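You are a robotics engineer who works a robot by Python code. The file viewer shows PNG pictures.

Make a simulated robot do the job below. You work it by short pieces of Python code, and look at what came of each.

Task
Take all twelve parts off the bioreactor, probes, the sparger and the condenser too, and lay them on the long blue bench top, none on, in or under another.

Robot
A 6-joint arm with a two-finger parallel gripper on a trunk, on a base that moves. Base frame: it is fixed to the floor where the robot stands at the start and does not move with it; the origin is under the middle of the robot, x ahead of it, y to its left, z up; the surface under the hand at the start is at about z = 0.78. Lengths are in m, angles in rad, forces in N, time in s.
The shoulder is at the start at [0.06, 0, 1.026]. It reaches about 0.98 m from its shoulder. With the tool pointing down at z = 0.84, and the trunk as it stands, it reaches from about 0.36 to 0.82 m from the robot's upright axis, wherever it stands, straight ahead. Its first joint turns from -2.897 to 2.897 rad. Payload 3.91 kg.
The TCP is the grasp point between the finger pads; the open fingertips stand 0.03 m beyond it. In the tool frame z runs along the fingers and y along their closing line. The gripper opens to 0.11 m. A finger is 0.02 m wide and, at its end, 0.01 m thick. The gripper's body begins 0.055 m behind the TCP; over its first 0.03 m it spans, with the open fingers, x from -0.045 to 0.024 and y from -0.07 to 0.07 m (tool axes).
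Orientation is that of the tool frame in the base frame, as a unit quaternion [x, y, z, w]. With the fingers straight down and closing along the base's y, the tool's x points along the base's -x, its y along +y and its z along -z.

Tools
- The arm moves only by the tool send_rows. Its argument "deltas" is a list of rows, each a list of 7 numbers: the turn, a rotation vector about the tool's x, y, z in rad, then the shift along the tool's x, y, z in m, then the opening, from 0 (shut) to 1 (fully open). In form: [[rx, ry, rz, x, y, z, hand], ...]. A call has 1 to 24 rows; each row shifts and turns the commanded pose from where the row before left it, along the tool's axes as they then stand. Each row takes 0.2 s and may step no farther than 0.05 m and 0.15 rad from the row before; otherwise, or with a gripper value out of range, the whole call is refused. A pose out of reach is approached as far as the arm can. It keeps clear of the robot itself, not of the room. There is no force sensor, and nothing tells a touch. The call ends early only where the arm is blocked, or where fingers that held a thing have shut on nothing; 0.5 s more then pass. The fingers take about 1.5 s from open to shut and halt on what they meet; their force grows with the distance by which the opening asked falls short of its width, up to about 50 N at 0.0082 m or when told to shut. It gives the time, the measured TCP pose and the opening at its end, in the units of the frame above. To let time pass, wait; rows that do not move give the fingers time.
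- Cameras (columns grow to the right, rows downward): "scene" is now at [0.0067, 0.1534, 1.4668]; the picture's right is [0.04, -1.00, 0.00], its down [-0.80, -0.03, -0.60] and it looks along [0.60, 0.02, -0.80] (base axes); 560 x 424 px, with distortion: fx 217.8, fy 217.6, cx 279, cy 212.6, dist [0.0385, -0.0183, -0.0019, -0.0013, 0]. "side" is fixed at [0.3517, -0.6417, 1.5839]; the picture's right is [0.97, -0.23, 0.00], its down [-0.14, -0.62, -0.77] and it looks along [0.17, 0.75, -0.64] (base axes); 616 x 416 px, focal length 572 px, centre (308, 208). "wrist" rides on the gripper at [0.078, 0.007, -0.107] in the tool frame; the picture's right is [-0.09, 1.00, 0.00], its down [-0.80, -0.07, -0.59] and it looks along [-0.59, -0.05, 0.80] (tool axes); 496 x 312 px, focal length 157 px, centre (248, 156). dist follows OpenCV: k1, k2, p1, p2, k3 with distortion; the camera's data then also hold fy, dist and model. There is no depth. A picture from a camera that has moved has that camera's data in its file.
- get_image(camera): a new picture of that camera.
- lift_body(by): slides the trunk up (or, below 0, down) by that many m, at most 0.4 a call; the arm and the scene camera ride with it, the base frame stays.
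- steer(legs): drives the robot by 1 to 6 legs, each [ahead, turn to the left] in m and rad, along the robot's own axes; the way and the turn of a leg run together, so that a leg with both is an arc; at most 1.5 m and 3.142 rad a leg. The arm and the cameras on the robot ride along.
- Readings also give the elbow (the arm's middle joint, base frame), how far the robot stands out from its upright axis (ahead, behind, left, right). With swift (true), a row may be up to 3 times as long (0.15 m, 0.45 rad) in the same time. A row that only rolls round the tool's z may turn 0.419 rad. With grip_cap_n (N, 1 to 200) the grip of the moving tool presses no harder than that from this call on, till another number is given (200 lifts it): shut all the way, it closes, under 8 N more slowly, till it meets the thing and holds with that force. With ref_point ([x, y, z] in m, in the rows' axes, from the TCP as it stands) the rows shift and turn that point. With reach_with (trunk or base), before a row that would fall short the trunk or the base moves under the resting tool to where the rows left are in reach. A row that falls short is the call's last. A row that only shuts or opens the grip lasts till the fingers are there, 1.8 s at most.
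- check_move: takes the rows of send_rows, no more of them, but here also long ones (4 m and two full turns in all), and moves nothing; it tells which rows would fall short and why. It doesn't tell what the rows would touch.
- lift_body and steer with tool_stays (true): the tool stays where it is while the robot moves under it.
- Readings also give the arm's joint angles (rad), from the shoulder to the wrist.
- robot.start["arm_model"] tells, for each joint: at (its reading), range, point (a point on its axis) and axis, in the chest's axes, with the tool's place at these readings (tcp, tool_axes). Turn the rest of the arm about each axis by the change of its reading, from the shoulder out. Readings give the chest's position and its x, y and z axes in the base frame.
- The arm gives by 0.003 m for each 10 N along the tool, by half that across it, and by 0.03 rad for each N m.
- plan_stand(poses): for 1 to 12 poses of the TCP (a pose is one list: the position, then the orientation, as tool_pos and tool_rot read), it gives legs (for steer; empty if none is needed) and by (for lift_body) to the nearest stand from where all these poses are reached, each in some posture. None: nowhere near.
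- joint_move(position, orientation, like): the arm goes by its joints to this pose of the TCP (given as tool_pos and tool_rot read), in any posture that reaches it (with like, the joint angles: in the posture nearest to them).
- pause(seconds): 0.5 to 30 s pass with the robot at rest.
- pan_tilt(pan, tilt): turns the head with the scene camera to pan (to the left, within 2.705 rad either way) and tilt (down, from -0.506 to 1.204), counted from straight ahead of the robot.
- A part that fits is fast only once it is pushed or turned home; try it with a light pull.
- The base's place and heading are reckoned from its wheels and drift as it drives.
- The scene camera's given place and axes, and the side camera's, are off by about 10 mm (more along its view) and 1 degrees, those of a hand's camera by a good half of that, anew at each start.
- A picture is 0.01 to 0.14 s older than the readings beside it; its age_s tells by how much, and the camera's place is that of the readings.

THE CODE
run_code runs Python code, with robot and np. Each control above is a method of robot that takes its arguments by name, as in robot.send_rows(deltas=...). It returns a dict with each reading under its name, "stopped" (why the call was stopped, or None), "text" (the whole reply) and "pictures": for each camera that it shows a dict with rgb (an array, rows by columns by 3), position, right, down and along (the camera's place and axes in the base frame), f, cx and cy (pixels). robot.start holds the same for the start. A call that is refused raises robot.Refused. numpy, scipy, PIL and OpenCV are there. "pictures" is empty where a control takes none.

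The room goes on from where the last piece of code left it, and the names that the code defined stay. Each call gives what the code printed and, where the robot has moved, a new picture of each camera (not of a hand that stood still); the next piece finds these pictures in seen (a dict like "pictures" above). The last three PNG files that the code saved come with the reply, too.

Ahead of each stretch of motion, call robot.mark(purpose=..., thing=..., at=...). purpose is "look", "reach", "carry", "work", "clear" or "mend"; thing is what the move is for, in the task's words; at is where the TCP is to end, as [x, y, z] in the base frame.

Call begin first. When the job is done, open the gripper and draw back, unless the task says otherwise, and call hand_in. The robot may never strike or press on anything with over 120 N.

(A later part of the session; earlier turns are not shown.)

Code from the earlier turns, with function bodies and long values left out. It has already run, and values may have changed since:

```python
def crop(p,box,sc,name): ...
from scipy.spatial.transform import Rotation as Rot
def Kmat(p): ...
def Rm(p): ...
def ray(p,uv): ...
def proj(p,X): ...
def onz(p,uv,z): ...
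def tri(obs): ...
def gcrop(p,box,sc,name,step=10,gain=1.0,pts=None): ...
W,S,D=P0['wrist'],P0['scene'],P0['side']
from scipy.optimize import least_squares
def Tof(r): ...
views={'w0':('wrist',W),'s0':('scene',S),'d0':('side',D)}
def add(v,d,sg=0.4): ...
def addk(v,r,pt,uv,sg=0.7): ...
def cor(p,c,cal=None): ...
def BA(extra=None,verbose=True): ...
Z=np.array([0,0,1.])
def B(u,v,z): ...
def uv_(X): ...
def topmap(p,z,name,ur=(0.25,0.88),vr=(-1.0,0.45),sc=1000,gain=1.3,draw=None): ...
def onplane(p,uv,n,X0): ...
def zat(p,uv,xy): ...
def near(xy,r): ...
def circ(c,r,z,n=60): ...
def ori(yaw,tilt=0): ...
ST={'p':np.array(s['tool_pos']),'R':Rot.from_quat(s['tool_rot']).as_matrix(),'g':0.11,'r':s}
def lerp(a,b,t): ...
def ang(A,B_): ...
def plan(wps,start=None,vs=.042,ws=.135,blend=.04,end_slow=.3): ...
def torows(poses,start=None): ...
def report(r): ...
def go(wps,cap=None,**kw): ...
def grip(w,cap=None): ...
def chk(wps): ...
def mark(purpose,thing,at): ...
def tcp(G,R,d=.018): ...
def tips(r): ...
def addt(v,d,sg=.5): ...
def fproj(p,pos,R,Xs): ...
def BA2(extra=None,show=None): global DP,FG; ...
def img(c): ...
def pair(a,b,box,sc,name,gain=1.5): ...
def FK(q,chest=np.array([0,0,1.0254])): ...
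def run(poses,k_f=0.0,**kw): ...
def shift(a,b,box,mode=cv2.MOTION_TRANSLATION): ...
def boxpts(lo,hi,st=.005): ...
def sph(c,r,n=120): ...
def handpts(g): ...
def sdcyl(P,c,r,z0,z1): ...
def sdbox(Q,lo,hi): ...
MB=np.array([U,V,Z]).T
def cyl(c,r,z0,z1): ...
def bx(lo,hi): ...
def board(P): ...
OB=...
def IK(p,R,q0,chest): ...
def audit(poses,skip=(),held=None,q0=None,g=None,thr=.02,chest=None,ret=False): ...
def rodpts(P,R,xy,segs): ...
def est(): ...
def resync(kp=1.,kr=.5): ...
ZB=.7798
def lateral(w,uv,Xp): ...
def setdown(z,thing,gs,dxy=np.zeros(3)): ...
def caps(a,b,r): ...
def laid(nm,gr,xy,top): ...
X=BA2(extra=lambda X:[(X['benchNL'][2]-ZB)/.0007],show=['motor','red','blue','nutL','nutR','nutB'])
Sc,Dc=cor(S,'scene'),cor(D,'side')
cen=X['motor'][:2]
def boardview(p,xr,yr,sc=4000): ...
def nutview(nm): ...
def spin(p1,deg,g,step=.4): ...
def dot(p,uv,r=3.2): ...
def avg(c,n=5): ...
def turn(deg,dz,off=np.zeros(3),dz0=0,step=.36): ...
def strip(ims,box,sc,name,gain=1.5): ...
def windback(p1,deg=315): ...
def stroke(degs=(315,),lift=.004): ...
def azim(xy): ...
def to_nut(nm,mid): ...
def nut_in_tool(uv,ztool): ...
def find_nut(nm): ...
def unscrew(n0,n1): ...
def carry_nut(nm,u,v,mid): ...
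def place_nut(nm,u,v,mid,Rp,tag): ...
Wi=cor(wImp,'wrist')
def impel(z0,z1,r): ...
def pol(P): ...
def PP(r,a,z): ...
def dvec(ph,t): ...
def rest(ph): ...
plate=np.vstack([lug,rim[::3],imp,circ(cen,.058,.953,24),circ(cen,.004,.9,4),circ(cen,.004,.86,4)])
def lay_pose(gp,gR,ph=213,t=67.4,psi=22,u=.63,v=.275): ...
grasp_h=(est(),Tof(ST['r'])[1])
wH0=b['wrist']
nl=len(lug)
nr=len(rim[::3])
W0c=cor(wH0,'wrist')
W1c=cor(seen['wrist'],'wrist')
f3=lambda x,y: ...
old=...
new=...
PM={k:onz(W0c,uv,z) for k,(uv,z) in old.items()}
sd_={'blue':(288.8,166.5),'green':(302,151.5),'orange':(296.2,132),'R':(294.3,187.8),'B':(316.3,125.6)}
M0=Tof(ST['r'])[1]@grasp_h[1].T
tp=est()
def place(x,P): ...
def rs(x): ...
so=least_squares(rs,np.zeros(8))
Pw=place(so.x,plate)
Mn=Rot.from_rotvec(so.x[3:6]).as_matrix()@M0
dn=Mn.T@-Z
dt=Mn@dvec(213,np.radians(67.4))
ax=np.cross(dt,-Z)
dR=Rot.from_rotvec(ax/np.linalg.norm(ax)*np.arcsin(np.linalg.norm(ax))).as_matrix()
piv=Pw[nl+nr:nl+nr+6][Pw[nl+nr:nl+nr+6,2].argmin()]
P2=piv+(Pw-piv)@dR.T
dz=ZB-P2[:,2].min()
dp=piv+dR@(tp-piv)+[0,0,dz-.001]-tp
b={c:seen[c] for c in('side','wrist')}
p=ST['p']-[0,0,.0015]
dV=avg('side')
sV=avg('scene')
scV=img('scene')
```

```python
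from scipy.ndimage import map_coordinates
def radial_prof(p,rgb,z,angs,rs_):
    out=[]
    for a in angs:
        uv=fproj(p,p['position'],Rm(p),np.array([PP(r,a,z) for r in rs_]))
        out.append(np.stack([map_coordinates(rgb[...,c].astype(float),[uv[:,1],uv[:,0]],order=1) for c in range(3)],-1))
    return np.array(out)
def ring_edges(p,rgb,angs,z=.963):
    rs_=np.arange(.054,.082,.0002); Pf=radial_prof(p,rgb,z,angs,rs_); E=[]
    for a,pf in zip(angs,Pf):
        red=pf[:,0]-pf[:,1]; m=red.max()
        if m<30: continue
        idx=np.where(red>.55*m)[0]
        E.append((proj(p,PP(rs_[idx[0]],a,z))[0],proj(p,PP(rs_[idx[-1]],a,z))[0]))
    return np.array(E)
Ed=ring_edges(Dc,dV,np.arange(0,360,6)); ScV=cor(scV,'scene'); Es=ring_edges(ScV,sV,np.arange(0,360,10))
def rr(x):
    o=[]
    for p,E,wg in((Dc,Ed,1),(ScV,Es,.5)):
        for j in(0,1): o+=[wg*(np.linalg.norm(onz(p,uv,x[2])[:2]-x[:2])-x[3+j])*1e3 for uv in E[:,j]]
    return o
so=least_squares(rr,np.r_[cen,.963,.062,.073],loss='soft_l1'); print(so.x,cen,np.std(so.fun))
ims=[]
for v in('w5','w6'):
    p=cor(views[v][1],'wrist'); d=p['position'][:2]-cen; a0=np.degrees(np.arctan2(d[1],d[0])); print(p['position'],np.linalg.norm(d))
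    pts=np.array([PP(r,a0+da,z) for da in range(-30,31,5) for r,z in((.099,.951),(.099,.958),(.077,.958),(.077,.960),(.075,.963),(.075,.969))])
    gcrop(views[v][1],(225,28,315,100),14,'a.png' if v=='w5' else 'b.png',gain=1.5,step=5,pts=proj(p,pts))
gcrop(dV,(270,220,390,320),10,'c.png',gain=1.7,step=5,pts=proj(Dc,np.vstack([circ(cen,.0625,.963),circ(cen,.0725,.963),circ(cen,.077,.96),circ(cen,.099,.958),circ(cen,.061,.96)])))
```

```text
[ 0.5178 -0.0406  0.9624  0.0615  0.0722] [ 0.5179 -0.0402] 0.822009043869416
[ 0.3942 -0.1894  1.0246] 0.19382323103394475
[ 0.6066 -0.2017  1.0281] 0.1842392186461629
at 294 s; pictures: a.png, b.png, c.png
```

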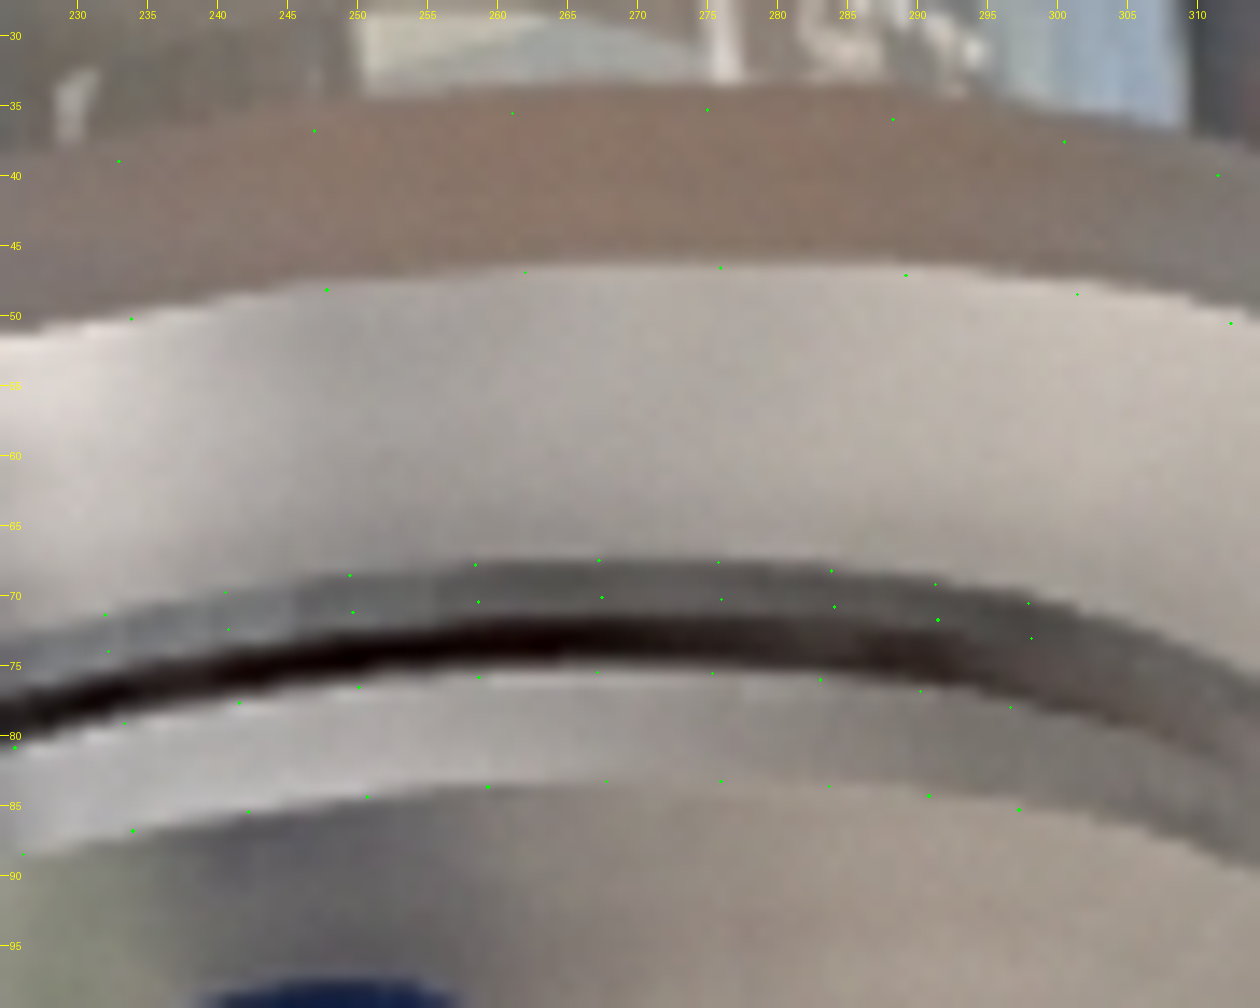

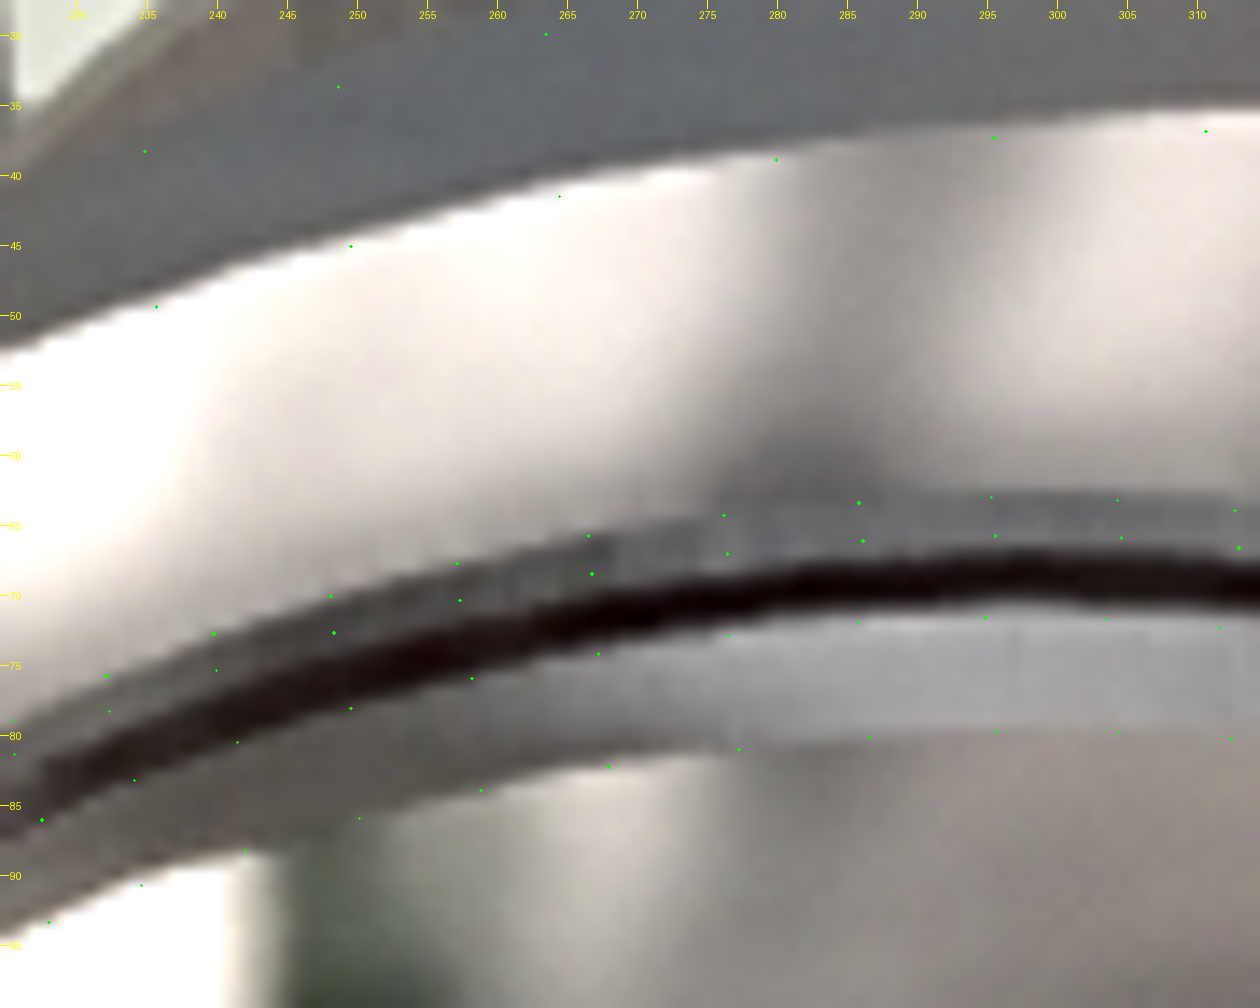

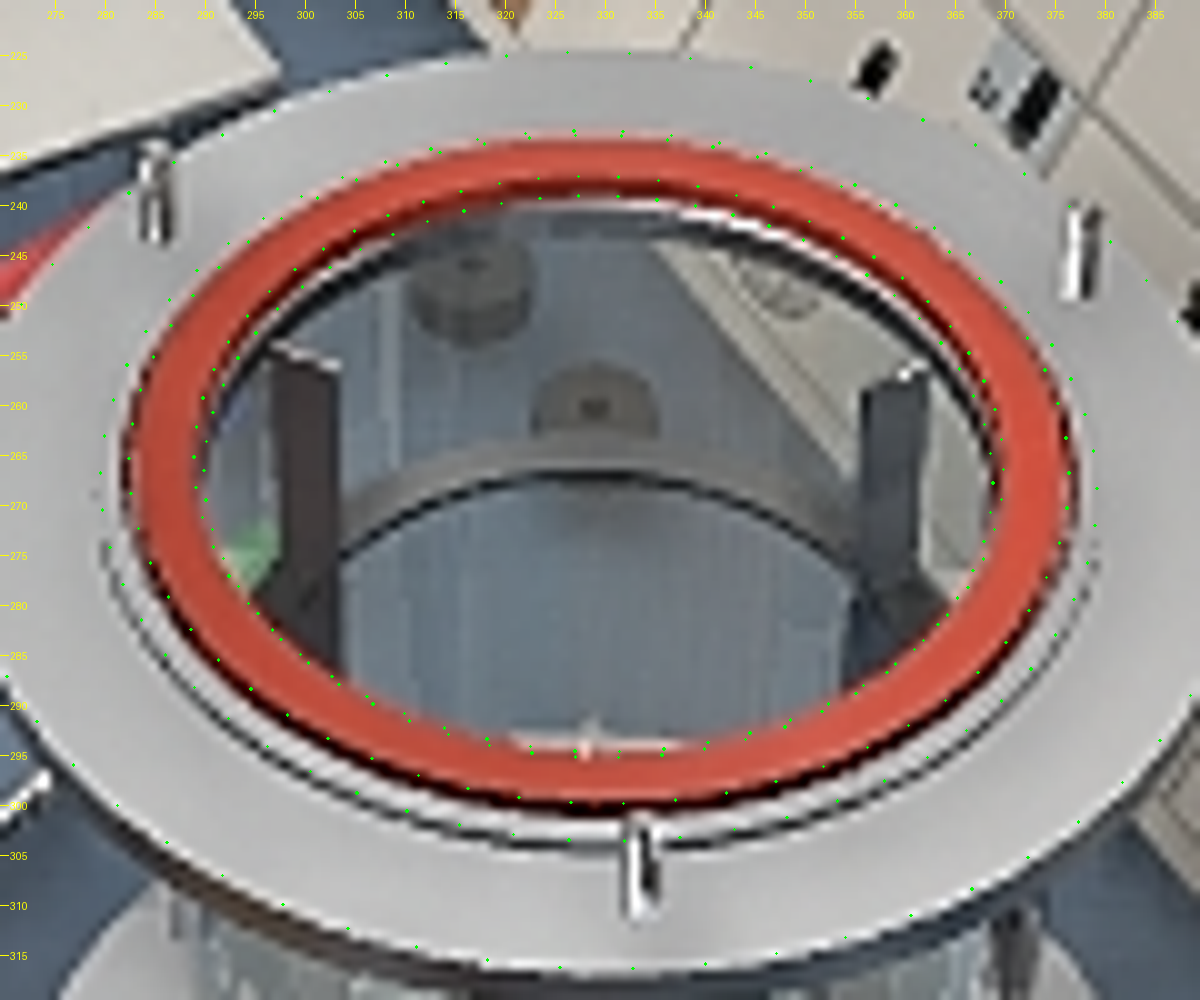

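```python
def dr(d,f):
    for (u,v,r) in((.39,-.572,.0725),(.555,-.555,.06)):
        a=f(u+r,v+r);b_=f(u-r,v-r); d.ellipse([a,b_],outline='lime')
ScV['rgb']=sV
topmap(ScV,ZB,'a.png',ur=(.26,.72),vr=(-.85,-.2),sc=1800,draw=dr,gain=1.6)
topmap(cor(W,'wrist'),ZB,'b.png',ur=(.26,.72),vr=(-.85,-.2),sc=1800,draw=dr,gain=1.6)
Wc=cor(W,'wrist')
print('bin top near-left',uv_(tri([(Sc,(469.3,211)),(Wc,(94,125.5))])[0]),'far-left',*[(uv_(a),b) for a,b in[tri([(Sc,(446,185.2)),(Wc,(124,155.3))])]])
for z in(.935,.94,.945,.95): print(z,[pol(onz(Dc,uv,z)) for uv in((296.5,253.7),(303.3,256.3),(355.7,258.7),(362.3,256),(328,294))],pol(onz(ScV,(333,174.5),z)))
for z in(.90,.905,.91,.915): print(z,[pol(onz(Dc,uv,z)) for uv in((329,262.5),(329,266.5),(304,274.5),(354.5,276.5))],[pol(onz(ScV,uv,z)) for uv in((334,182.3),(349.5,190))])
print([pol(onz(Wi,uv,.793)) for uv in((155.5,76),(92,133.5),(62,42))])
```

```text
bin top near-left [ 0.3632 -0.6563  0.841 ] far-left (array([ 0.4994, -0.6632,  0.8387]), [array([ 0.4, -0.2]), array([ 0.4, -0.2])])
0.935 [(np.float64(0.0745), np.float64(121.2)), (np.float64(0.0623), np.float64(117.8)), (np.float64(0.0603), np.float64(29.0)), (np.float64(0.0729), np.float64(26.7)), (np.float64(0.0359), np.float64(-107.4))] (np.float64(0.067), np.float64(5.7))
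0.94 [(np.float64(0.0708), np.float64(124.0)), (np.float64(0.0584), np.float64(121.0)), (np.float64(0.0566), np.float64(25.5)), (np.float64(0.0692), np.float64(23.7)), (np.float64(0.0405), np.float64(-107.2))] (np.float64(0.0618), np.float64(7.8))
0.945 [(np.float64(0.0672), np.float64(127.2)), (np.float64(0.0548), np.float64(124.7)), (np.float64(0.0531), np.float64(21.6)), (np.float64(0.0657), np.float64(20.5)), (np.float64(0.045), np.float64(-107.1))] (np.float64(0.0566), np.float64(10.3))
0.95 [(np.float64(0.0639), np.float64(130.7)), (np.float64(0.0514), np.float64(128.9)), (np.float64(0.0499), np.float64(17.2)), (np.float64(0.0624), np.float64(16.9)), (np.float64(0.0495), np.float64(-106.9))] (np.float64(0.0516), np.float64(13.3))
0.9 [(np.float64(0.0675), np.float64(74.7)), (np.float64(0.0579), np.float64(74.7)), (np.float64(0.0564), np.float64(122.2)), (np.float64(0.0556), np.float64(24.7))] [(np.float64(0.0632), np.float64(-3.8)), (np.float64(0.0613), np.float64(-64.9))]
0.905 [(np.float64(0.0625), np.float64(74.8)), (np.float64(0.053), np.float64(74.7)), (np.float64(0.053), np.float64(125.9)), (np.float64(0.0523), np.float64(20.9))] [(np.float64(0.058), np.float64(-2.4)), (np.float64(0.0574), np.float64(-68.3))]
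0.91 [(np.float64(0.0574), np.float64(74.8)), (np.float64(0.048), np.float64(74.8)), (np.float64(0.0499), np.float64(130.0)), (np.float64(0.0493), np.float64(16.7))] [(np.float64(0.0528), np.float64(-0.8)), (np.float64(0.0537), np.float64(-72.2))]
0.915 [(np.float64(0.0524), np.float64(74.9)), (np.float64(0.043), np.float64(74.8)), (np.float64(0.0471), np.float64(134.7)), (np.float64(0.0467), np.float64(11.9))] [(np.float64(0.0477), np.float64(1.2)), (np.float64(0.0503), np.float64(-76.7))]
[(np.float64(0.0458), np.float64(137.6)), (np.float64(0.0487), np.float64(7.6)), (np.float64(0.0753), np.float64(-100.5))]
at 294 s; pictures: a.png, b.png
```

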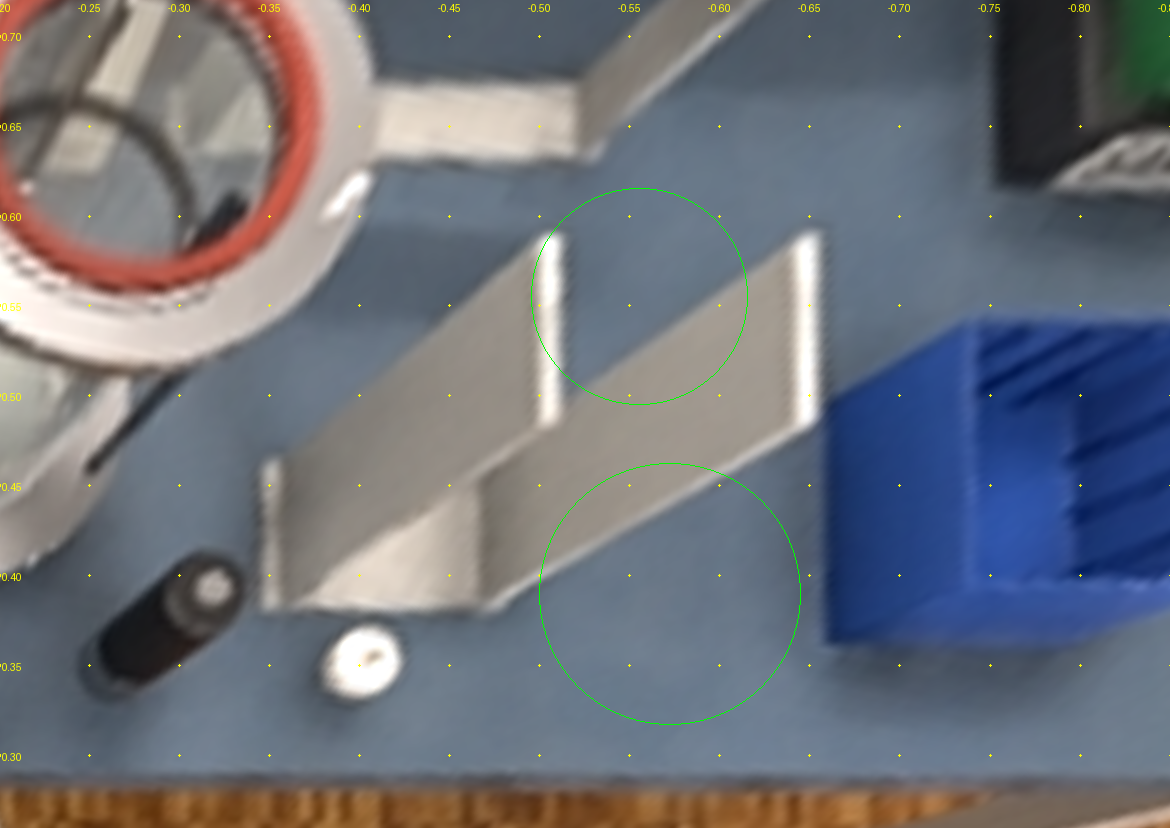

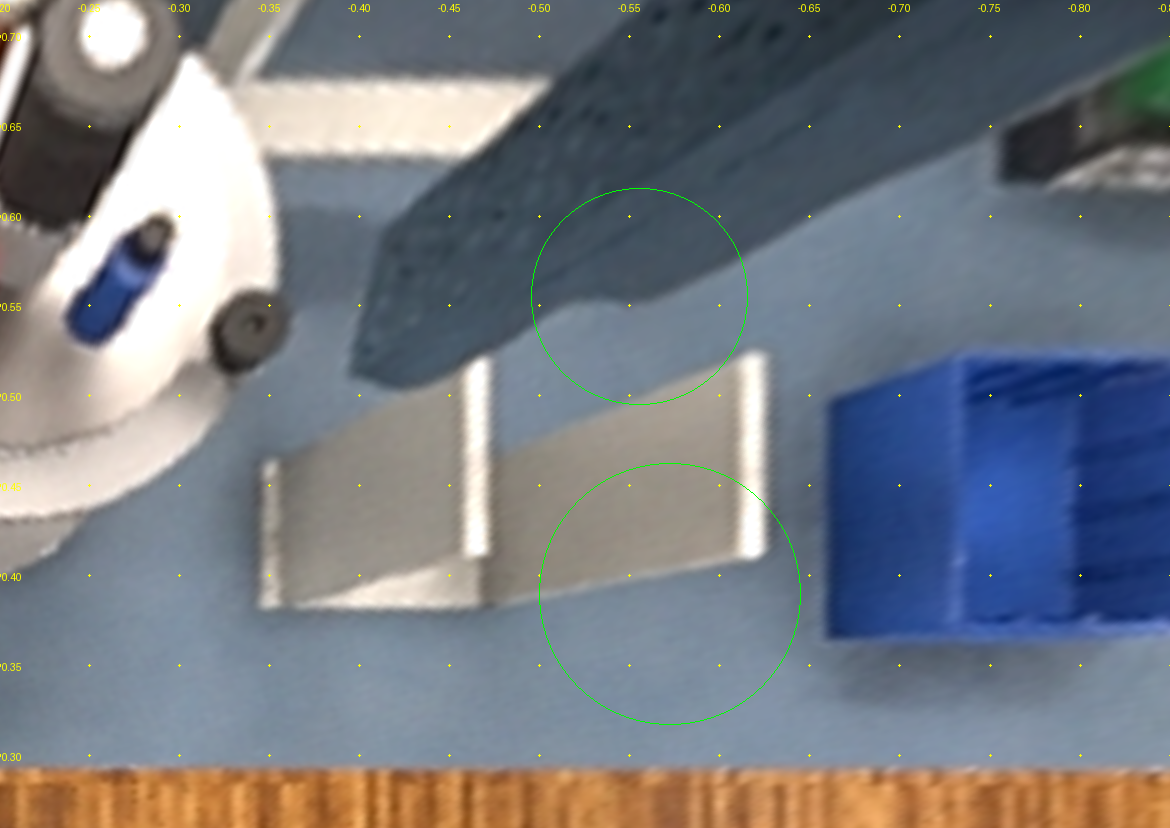

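```python
from scipy.spatial import cKDTree
full=np.vstack([plate]+[circ(cen,r,.969,60) for r in(.02,.03,.04,.05,.06,.07)]+[circ(cen,.0175,z,20) for z in(.975,.985,.995)]+[circ(cen,.0135,1.011,20)])
tree=cKDTree(piv+(place(np.array([0.0032,0.0017,-0.0009,0.0423,0.0743,-0.0029]),full)-piv)@dR.T+[0,0,dz]); OB['headplate']=lambda P:tree.query(P)[0]
OB['bin']=bx((.362,-.82,.77),(.502,-.656,.842)); OB['ustand']=bx((.38,-.48,.77),(.466,-.345,.94))
def sdring(P,r0,r1,z0,z1):
    a=np.abs(np.linalg.norm(P[:,:2]-cen,axis=1)-(r0+r1)/2)-(r1-r0)/2; b=np.abs(P[:,2]-(z0+z1)/2)-(z1-z0)/2
    return np.minimum(np.maximum(a,b),0)+np.hypot(np.maximum(a,0),np.maximum(b,0))
OB['ring']=lambda P:sdring(P,.062,.072,.959,.963); OB['reactor']=lambda P:sdring(P,.0605,.1,.77,.959)
for k in('nutL','nutR','nutB'): OB[k]=cyl(X[k],.003,.95,.978)
resync(1,.5)
Ro=ori(-76,0); Po=PP(.0662,194,.959+.0304)+[.0012,-.0003,0]
p=ST['p']; zt=ST['R'][:,2]
pl=plan([(p-.06*zt-.0015*ST['R'][:,1],None,.052,.02),(B(.49,.2,1.0),ori(-25,15),.04,.06),(Po+[0,0,.07],Ro,.018,.04),(Po+[0,0,.012],None,.017)])
audit(pl,thr=.03); print(robot.check_move(deltas=torows(pl))['text'])
mark('reach','seal ring',Po)
run(pl); print(est()-ST['p'])
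def ringview(name='a.png'):
    w=img('wrist'); Wn=cor(w,'wrist')
    gcrop(avg('wrist'),(215,95,290,165),14,name,gain=1.1,step=5,pts=proj(Wn,np.vstack([circ(cen,.062,.963,120),circ(cen,.072,.963,120),circ(cen,.0775,.959,120)])))
ringview(); gcrop(avg('side'),(262,235,322,305),13,'b.png',gain=1.8,step=5)
```

```text
19 rows; clear: [(('fing', 'headplate'), (5.1), 0), (('fing', 'ring'), (8.2), 18), (('fing', 'reactor'), (11.8), 18)]
  ik err 0.0000 qmin [-0.89  0.04  0.    1.89 -1.76  0.36  1.18] qmax [ 0.14  0.68  0.    2.14 -0.    1.    2.43] maxstep [0.11 0.08 0.   0.05 0.35 0.1  0.27]
every row is in reach
t 297.9 pos [ 0.455  -0.0568  0.9991] err mm [ 0.2 -0.3 -2.3] rot err [ 0.003 -0.002 -0.006] grip 0.0168 stopped None q [0.148, 0.136, 0.0, 2.143, 0.007, 0.862, 1.178] chest z 1.0257
[-0.0005 -0.0005 -0.0018]
at 298 s; pictures: scene, wrist, side, a.png, b.png
```

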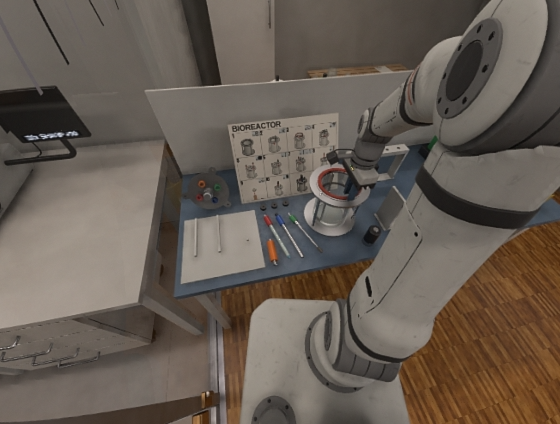

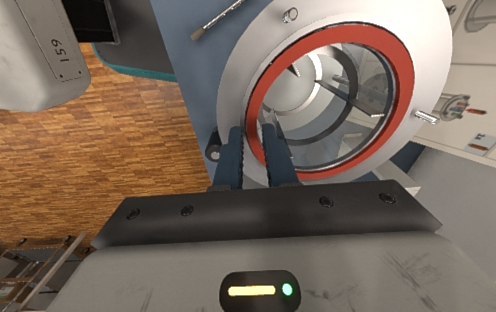

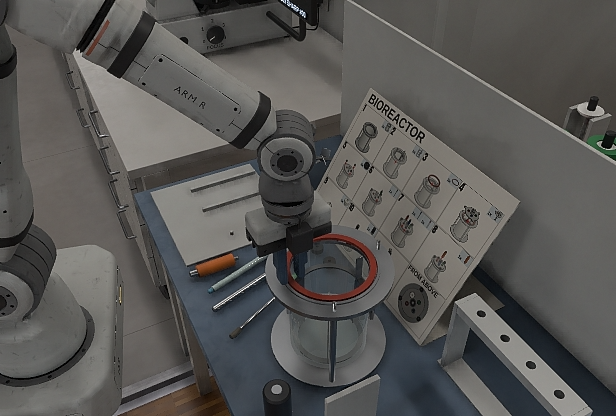

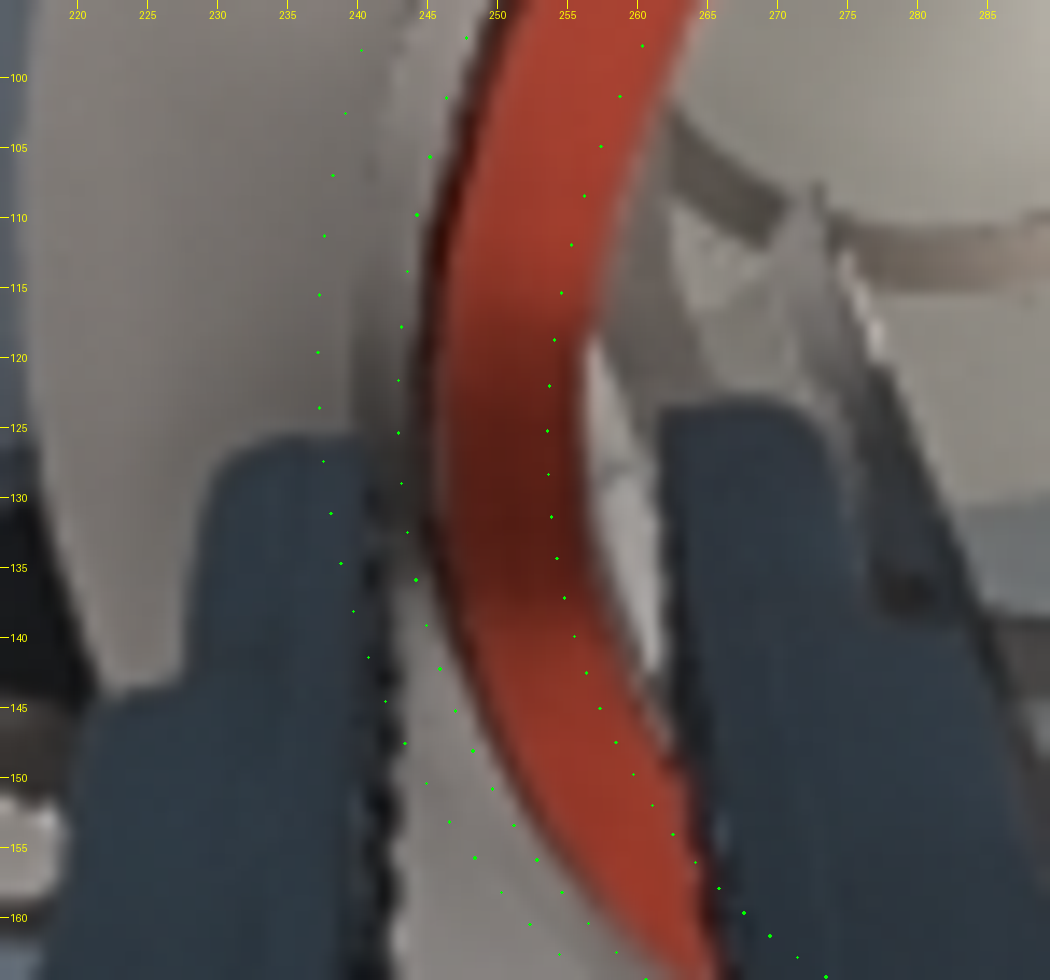

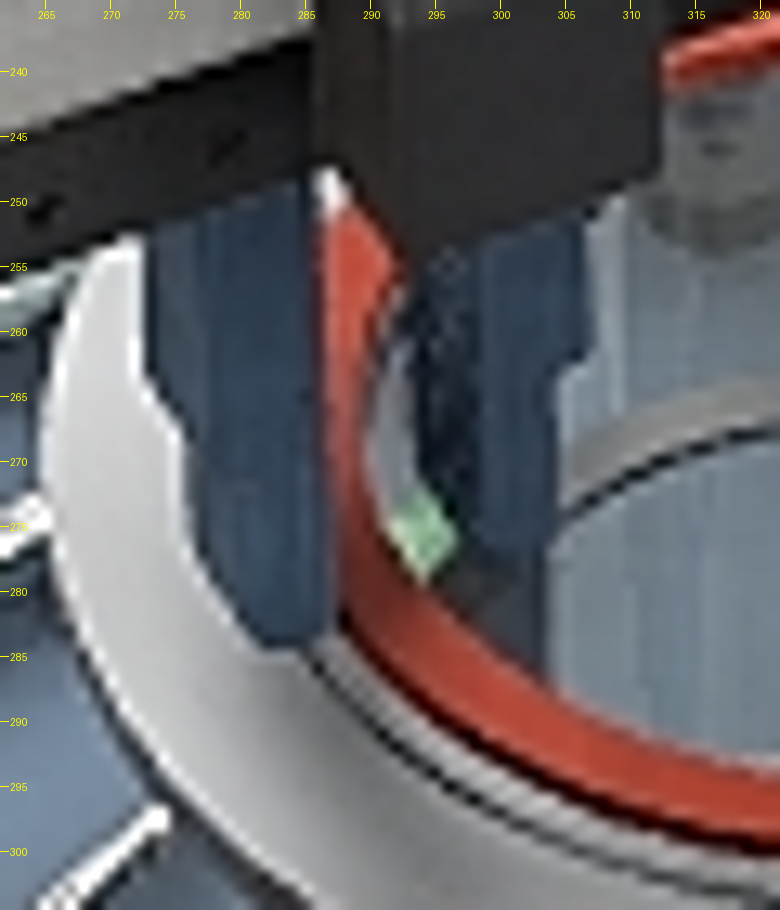

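```python
wR0=seen['wrist']; rR0=ST['r']
def ringfit():
    w=img('wrist'); Wn=cor(w,'wrist'); E=ring_edges(Wn,avg('wrist'),np.arange(-40,170,5))
    def rr(x): return [(np.linalg.norm(onz(Wn,uv,x[2])[:2]-x[:2])-.072)*1e3 for uv in E[:,1]]
    so=least_squares(rr,np.r_[cen,.963],loss='soft_l1'); tp,tR=Tof(ST['r']); print('ring centre/top in tool',tR.T@(so.x-tp),'rms',np.std(so.fun).round(2),'z',so.x[2])
ringfit()
go([(ST['p']+[0,0,.9888-est()[2]],None,None)],vs=.005); print(est())
ringfit(); ringview(); gcrop(avg('side'),(262,235,322,305),13,'b.png',gain=1.8,step=5)
```

```text
ring centre/top in tool [0.0014 0.0675 0.0356] rms 0.15 z 0.9636701712464302
t 299.0 pos [ 0.4529 -0.0578  0.9932] err mm [-1.9 -1.3  2.6] rot err [ 0.002 -0.004 -0.006] grip 0.0168 stopped None q [0.148, 0.145, 0.0, 2.154, 0.003, 0.838, 1.18] chest z 1.0259
[ 0.4532 -0.0579  0.9933]
ring centre/top in tool [0.0018 0.0691 0.0293] rms 0.13 z 0.9642119891398098
at 299 s; pictures: scene, wrist, side, a.png, b.png
```

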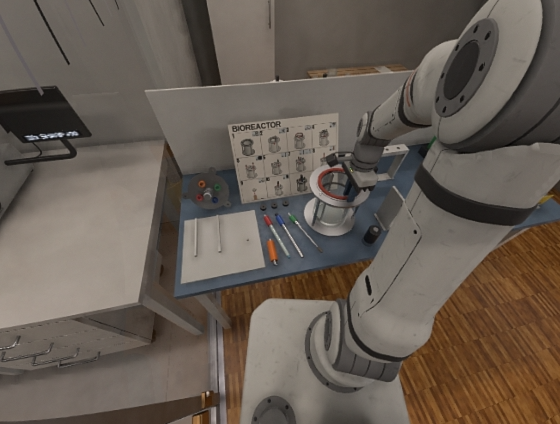

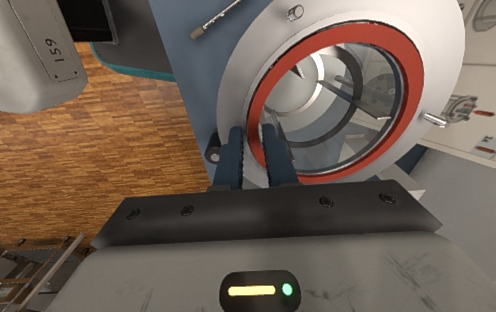

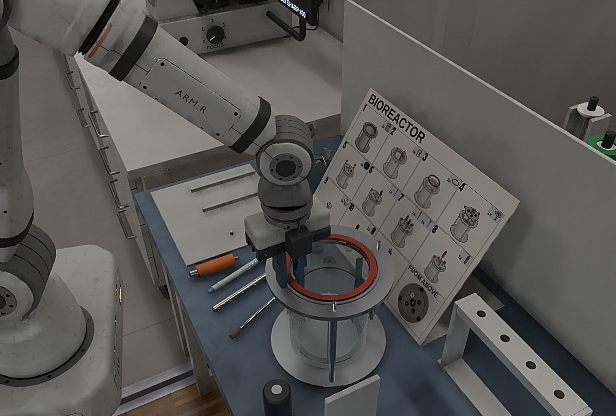

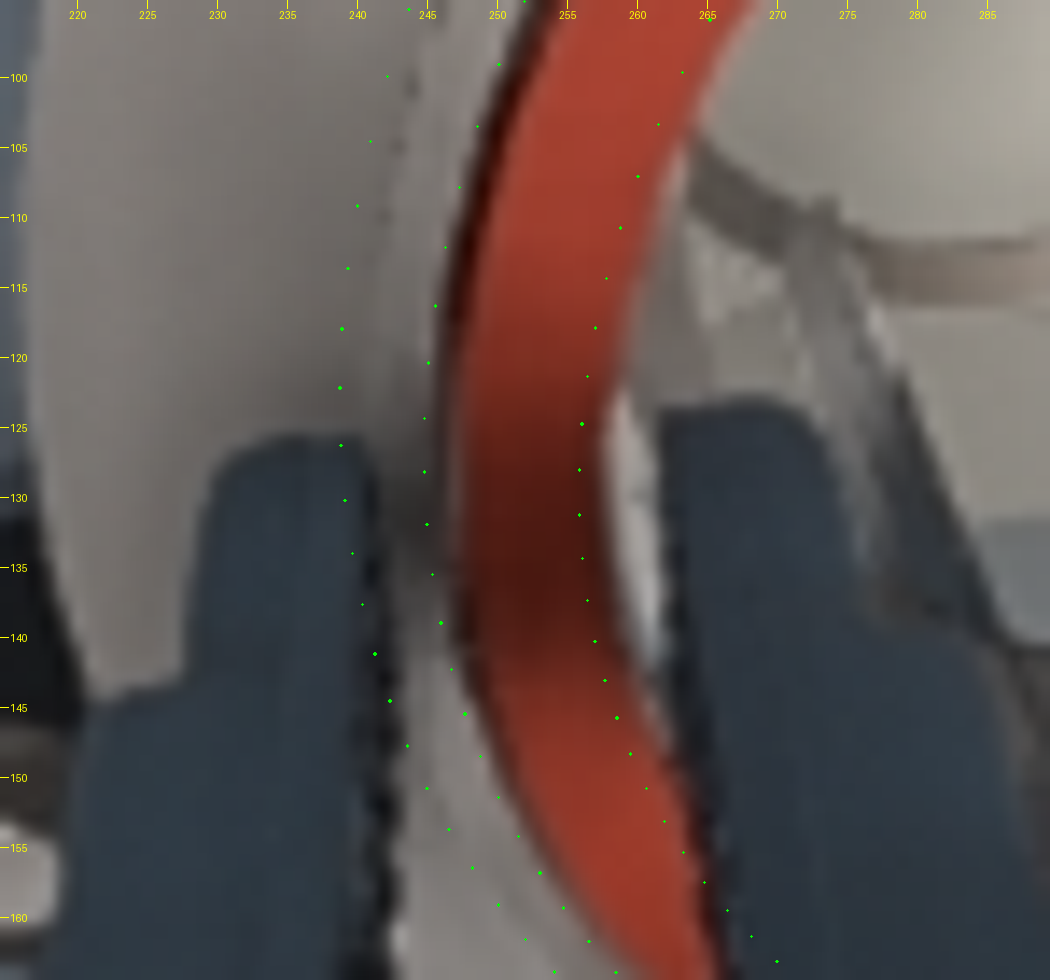

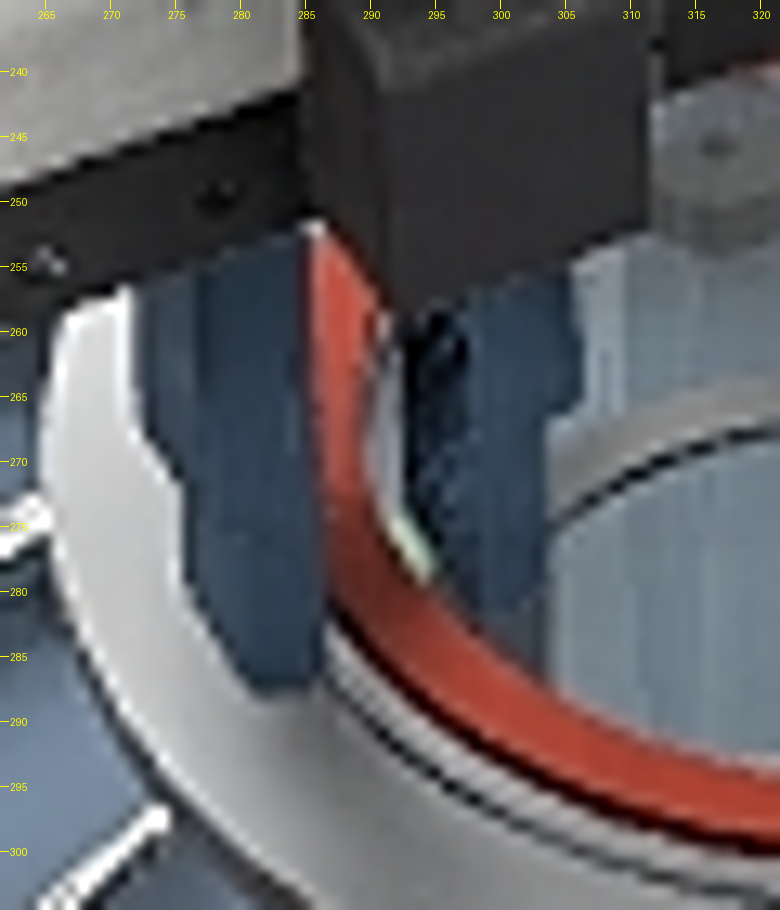

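```python
p=ST['p']; yin=ST['R'][:,1]
run([(p+[0,0,.004],ST['R'],.017),(p+[0,0,.004]+.001*yin,ST['R'],.0202),(p+[0,0,.004]+.0015*yin,ST['R'],.0202),(p+[0,0,.0039]+.0015*yin,ST['R'],.0202),(p+[0,0,.002]+.0015*yin,ST['R'],.0202),(p+[0,0,.0003]+.0015*yin,ST['R'],.0202)]); print(est())
ringfit(); ringview(); gcrop(avg('side'),(262,235,322,305),13,'b.png',gain=1.8,step=5)
```

```text
t 300.4 pos [ 0.4527 -0.057   0.9933] err mm [-3.6 -0.9  2.4] rot err [ 0.002 -0.004 -0.006] grip 0.0198 stopped None q [0.145, 0.147, 0.0, 2.154, 0.003, 0.838, 1.183] chest z 1.0259
[ 0.4532 -0.0569  0.993 ]
ring centre/top in tool [0.0008 0.0682 0.0304] rms 0.14 z 0.9631784798501333
at 300 s; pictures: scene, wrist, side, a.png, b.png
```

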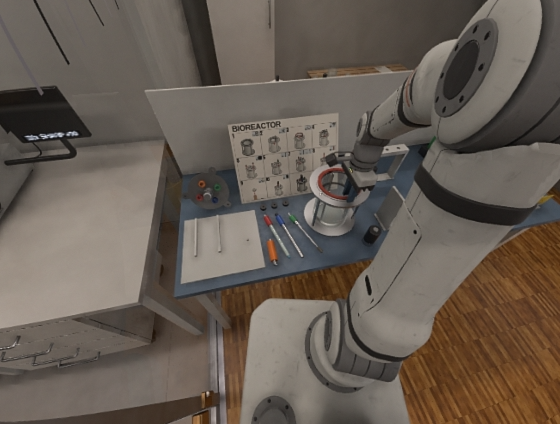

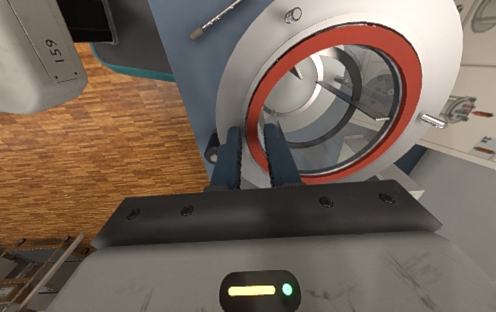

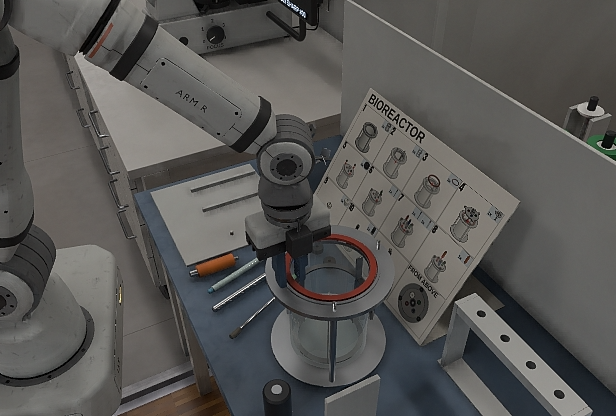

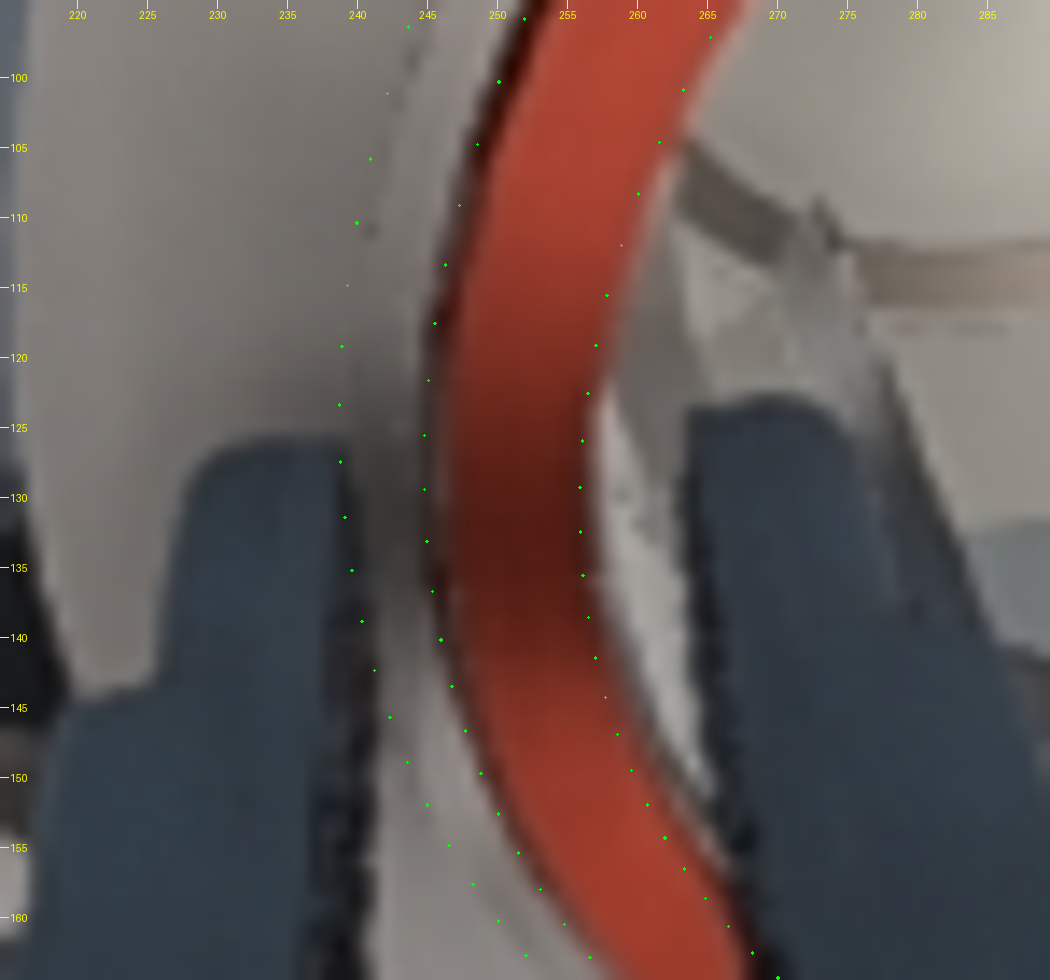

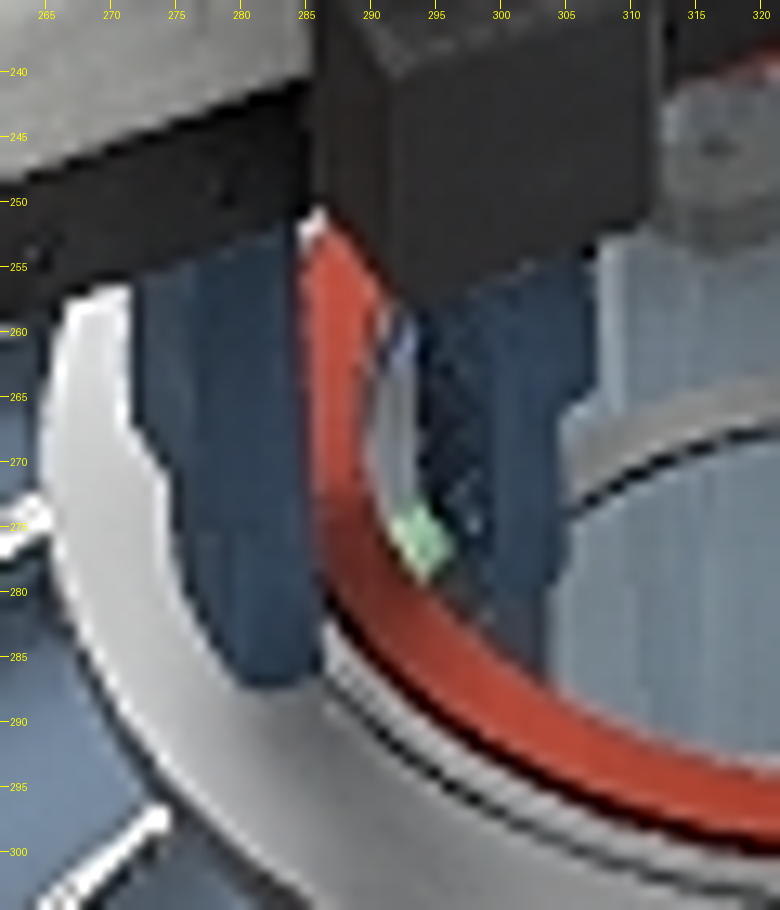

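```python
tp,tR=est(),ST['R']
for L in(.030,.032,.034): print(L,proj(Dc,tp+tR@np.array([-.01,-.011,L])-[.0012,-.0003,0]),proj(Dc,tp+tR@np.array([-.01,-.019,L])-[.0012,-.0003,0]))
b={c:seen[c] for c in('side','wrist')}
go([(ST['p']+[0,0,-.0022]+.0007*yin,None,None)],vs=.004); print(est())
print(shift(b['side'],img('side'),(255,205,325,245)))
ringfit(); ringview(); gcrop(avg('side'),(262,235,322,305),13,'b.png',gain=1.8,step=5)
```

```text
0.03 [[286.057  286.1007]] [[281.1847 287.9584]]
0.032 [[286.1016 287.0235]] [[281.2368 288.8815]]
0.034 [[286.1461 287.9437]] [[281.2886 289.8019]]
t 300.9 pos [ 0.4529 -0.0569  0.9933] err mm [-4.1 -0.9  4.6] rot err [ 0.    -0.003 -0.003] grip 0.02 stopped None q [0.145, 0.148, 0.0, 2.15, 0.002, 0.84, 1.185] chest z 1.0258
[ 0.4539 -0.057   0.9933]
(array([ 0.13, -0.1 ]), 0.99)
ring centre/top in tool [0.0006 0.0681 0.0303] rms 0.14 z 0.9631413668456583
at 301 s; pictures: scene, wrist, side, a.png, b.png
```

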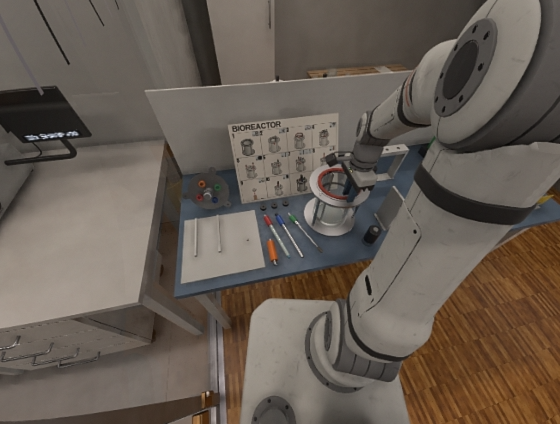

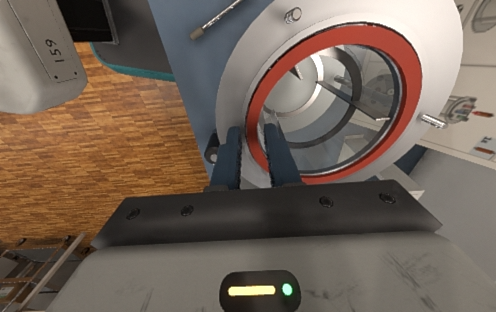

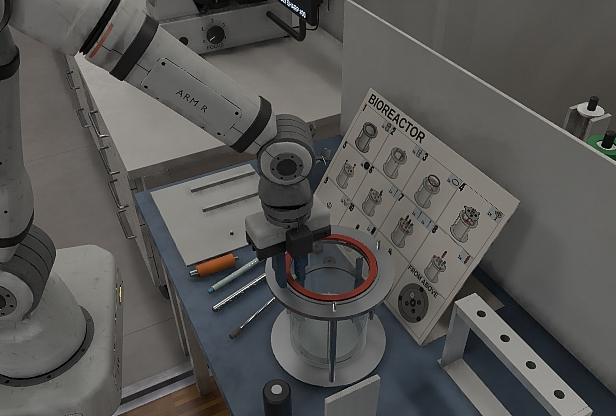

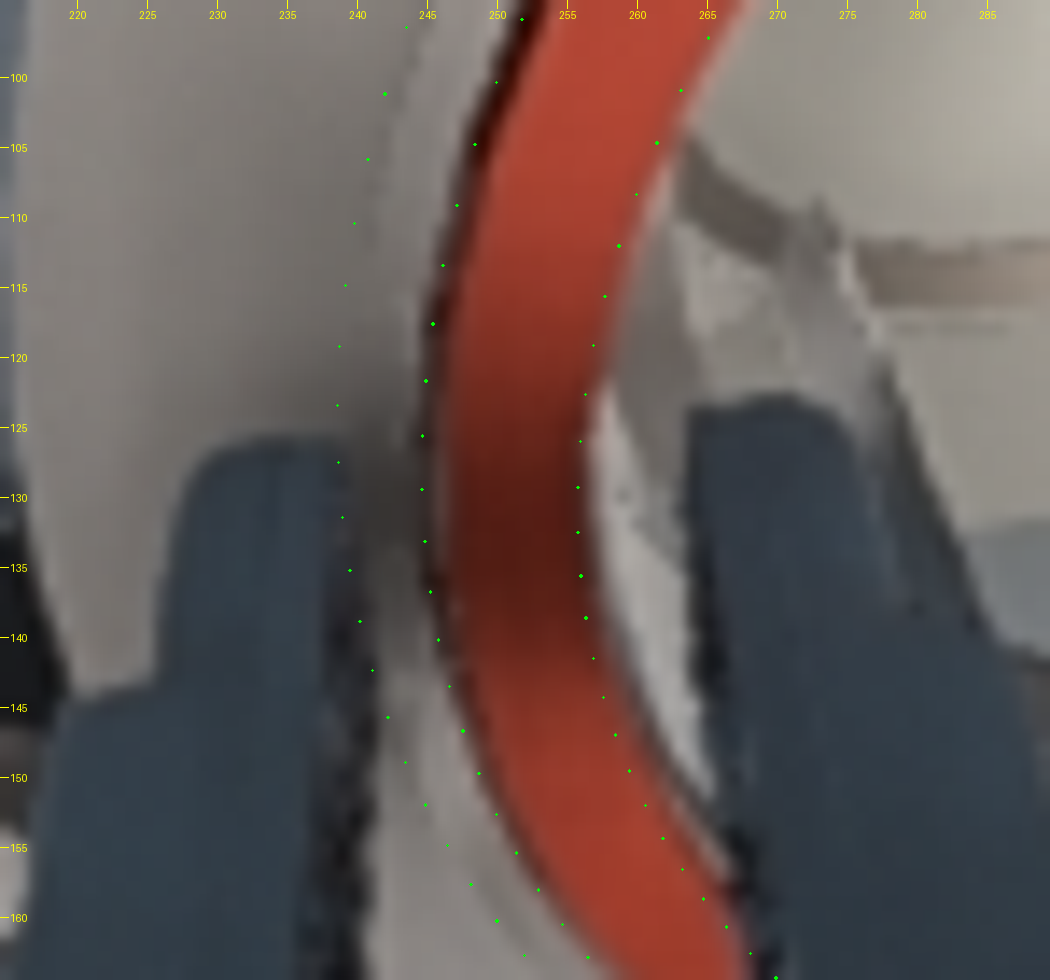

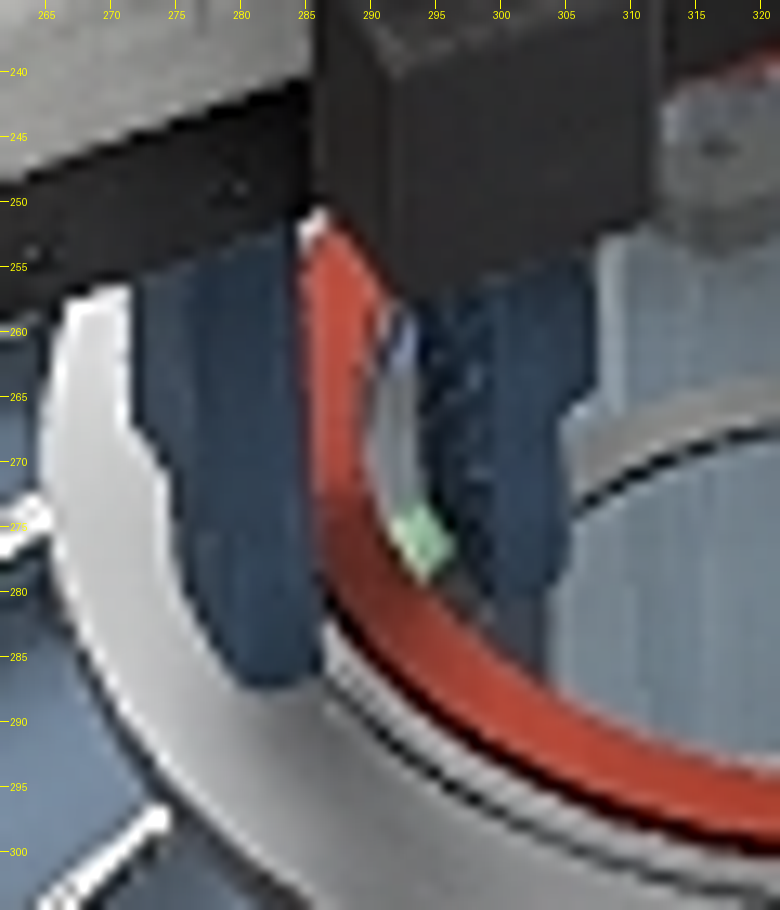

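```python
print(ST['p'], est(), ST['g'])
print(ST['r']['text'][:1200])
```

```text
[ 0.457  -0.056   0.9887] [ 0.4539 -0.057   0.9933] 0.0202
time: 300.9
tool_pos: [0.4529, -0.0569, 0.9933]
tool_rot: [0.617, 0.787, 0.001, 0.001]
grip_width: 0.02
joint angles: [0.145, 0.148, 0.0, 2.15, 0.002, 0.84, 1.185]
elbow: [0.1546, -0.012, 1.4177]
joints allow a turn about the tool's z of: [1.745, -4.189]
trunk travel left (down, up): [-0.451, 0.159]
robot x, y, heading: [0.0037, 0.0009, 0.002]
stands out: [0.513, 0.26, 0.263, 0.263]
chest position: [-0.0005, 0.0008, 1.0258]
chest axes: [[1.0, 0.0, 0.0008], [0.0, 1.0, 0.0], [-0.0008, 0.0, 1.0]]
head pan, tilt: [0.04, 0.925]
at 301 s; pictures: none, as the robot has not moved
```

```python
ringview('a.png'); ringfit()
gcrop(avg('side'),(300,200,460,380),6,'b.png',step=20)
from PIL import Image
Image.fromarray(img('wrist')['rgb']).resize((1488,936),Image.LANCZOS).save('c.png')
```

```text
ring centre/top in tool [0.0006 0.0681 0.0304] rms 0.14 z 0.963114258333951
at 301 s; pictures: a.png, b.png, c.png
```

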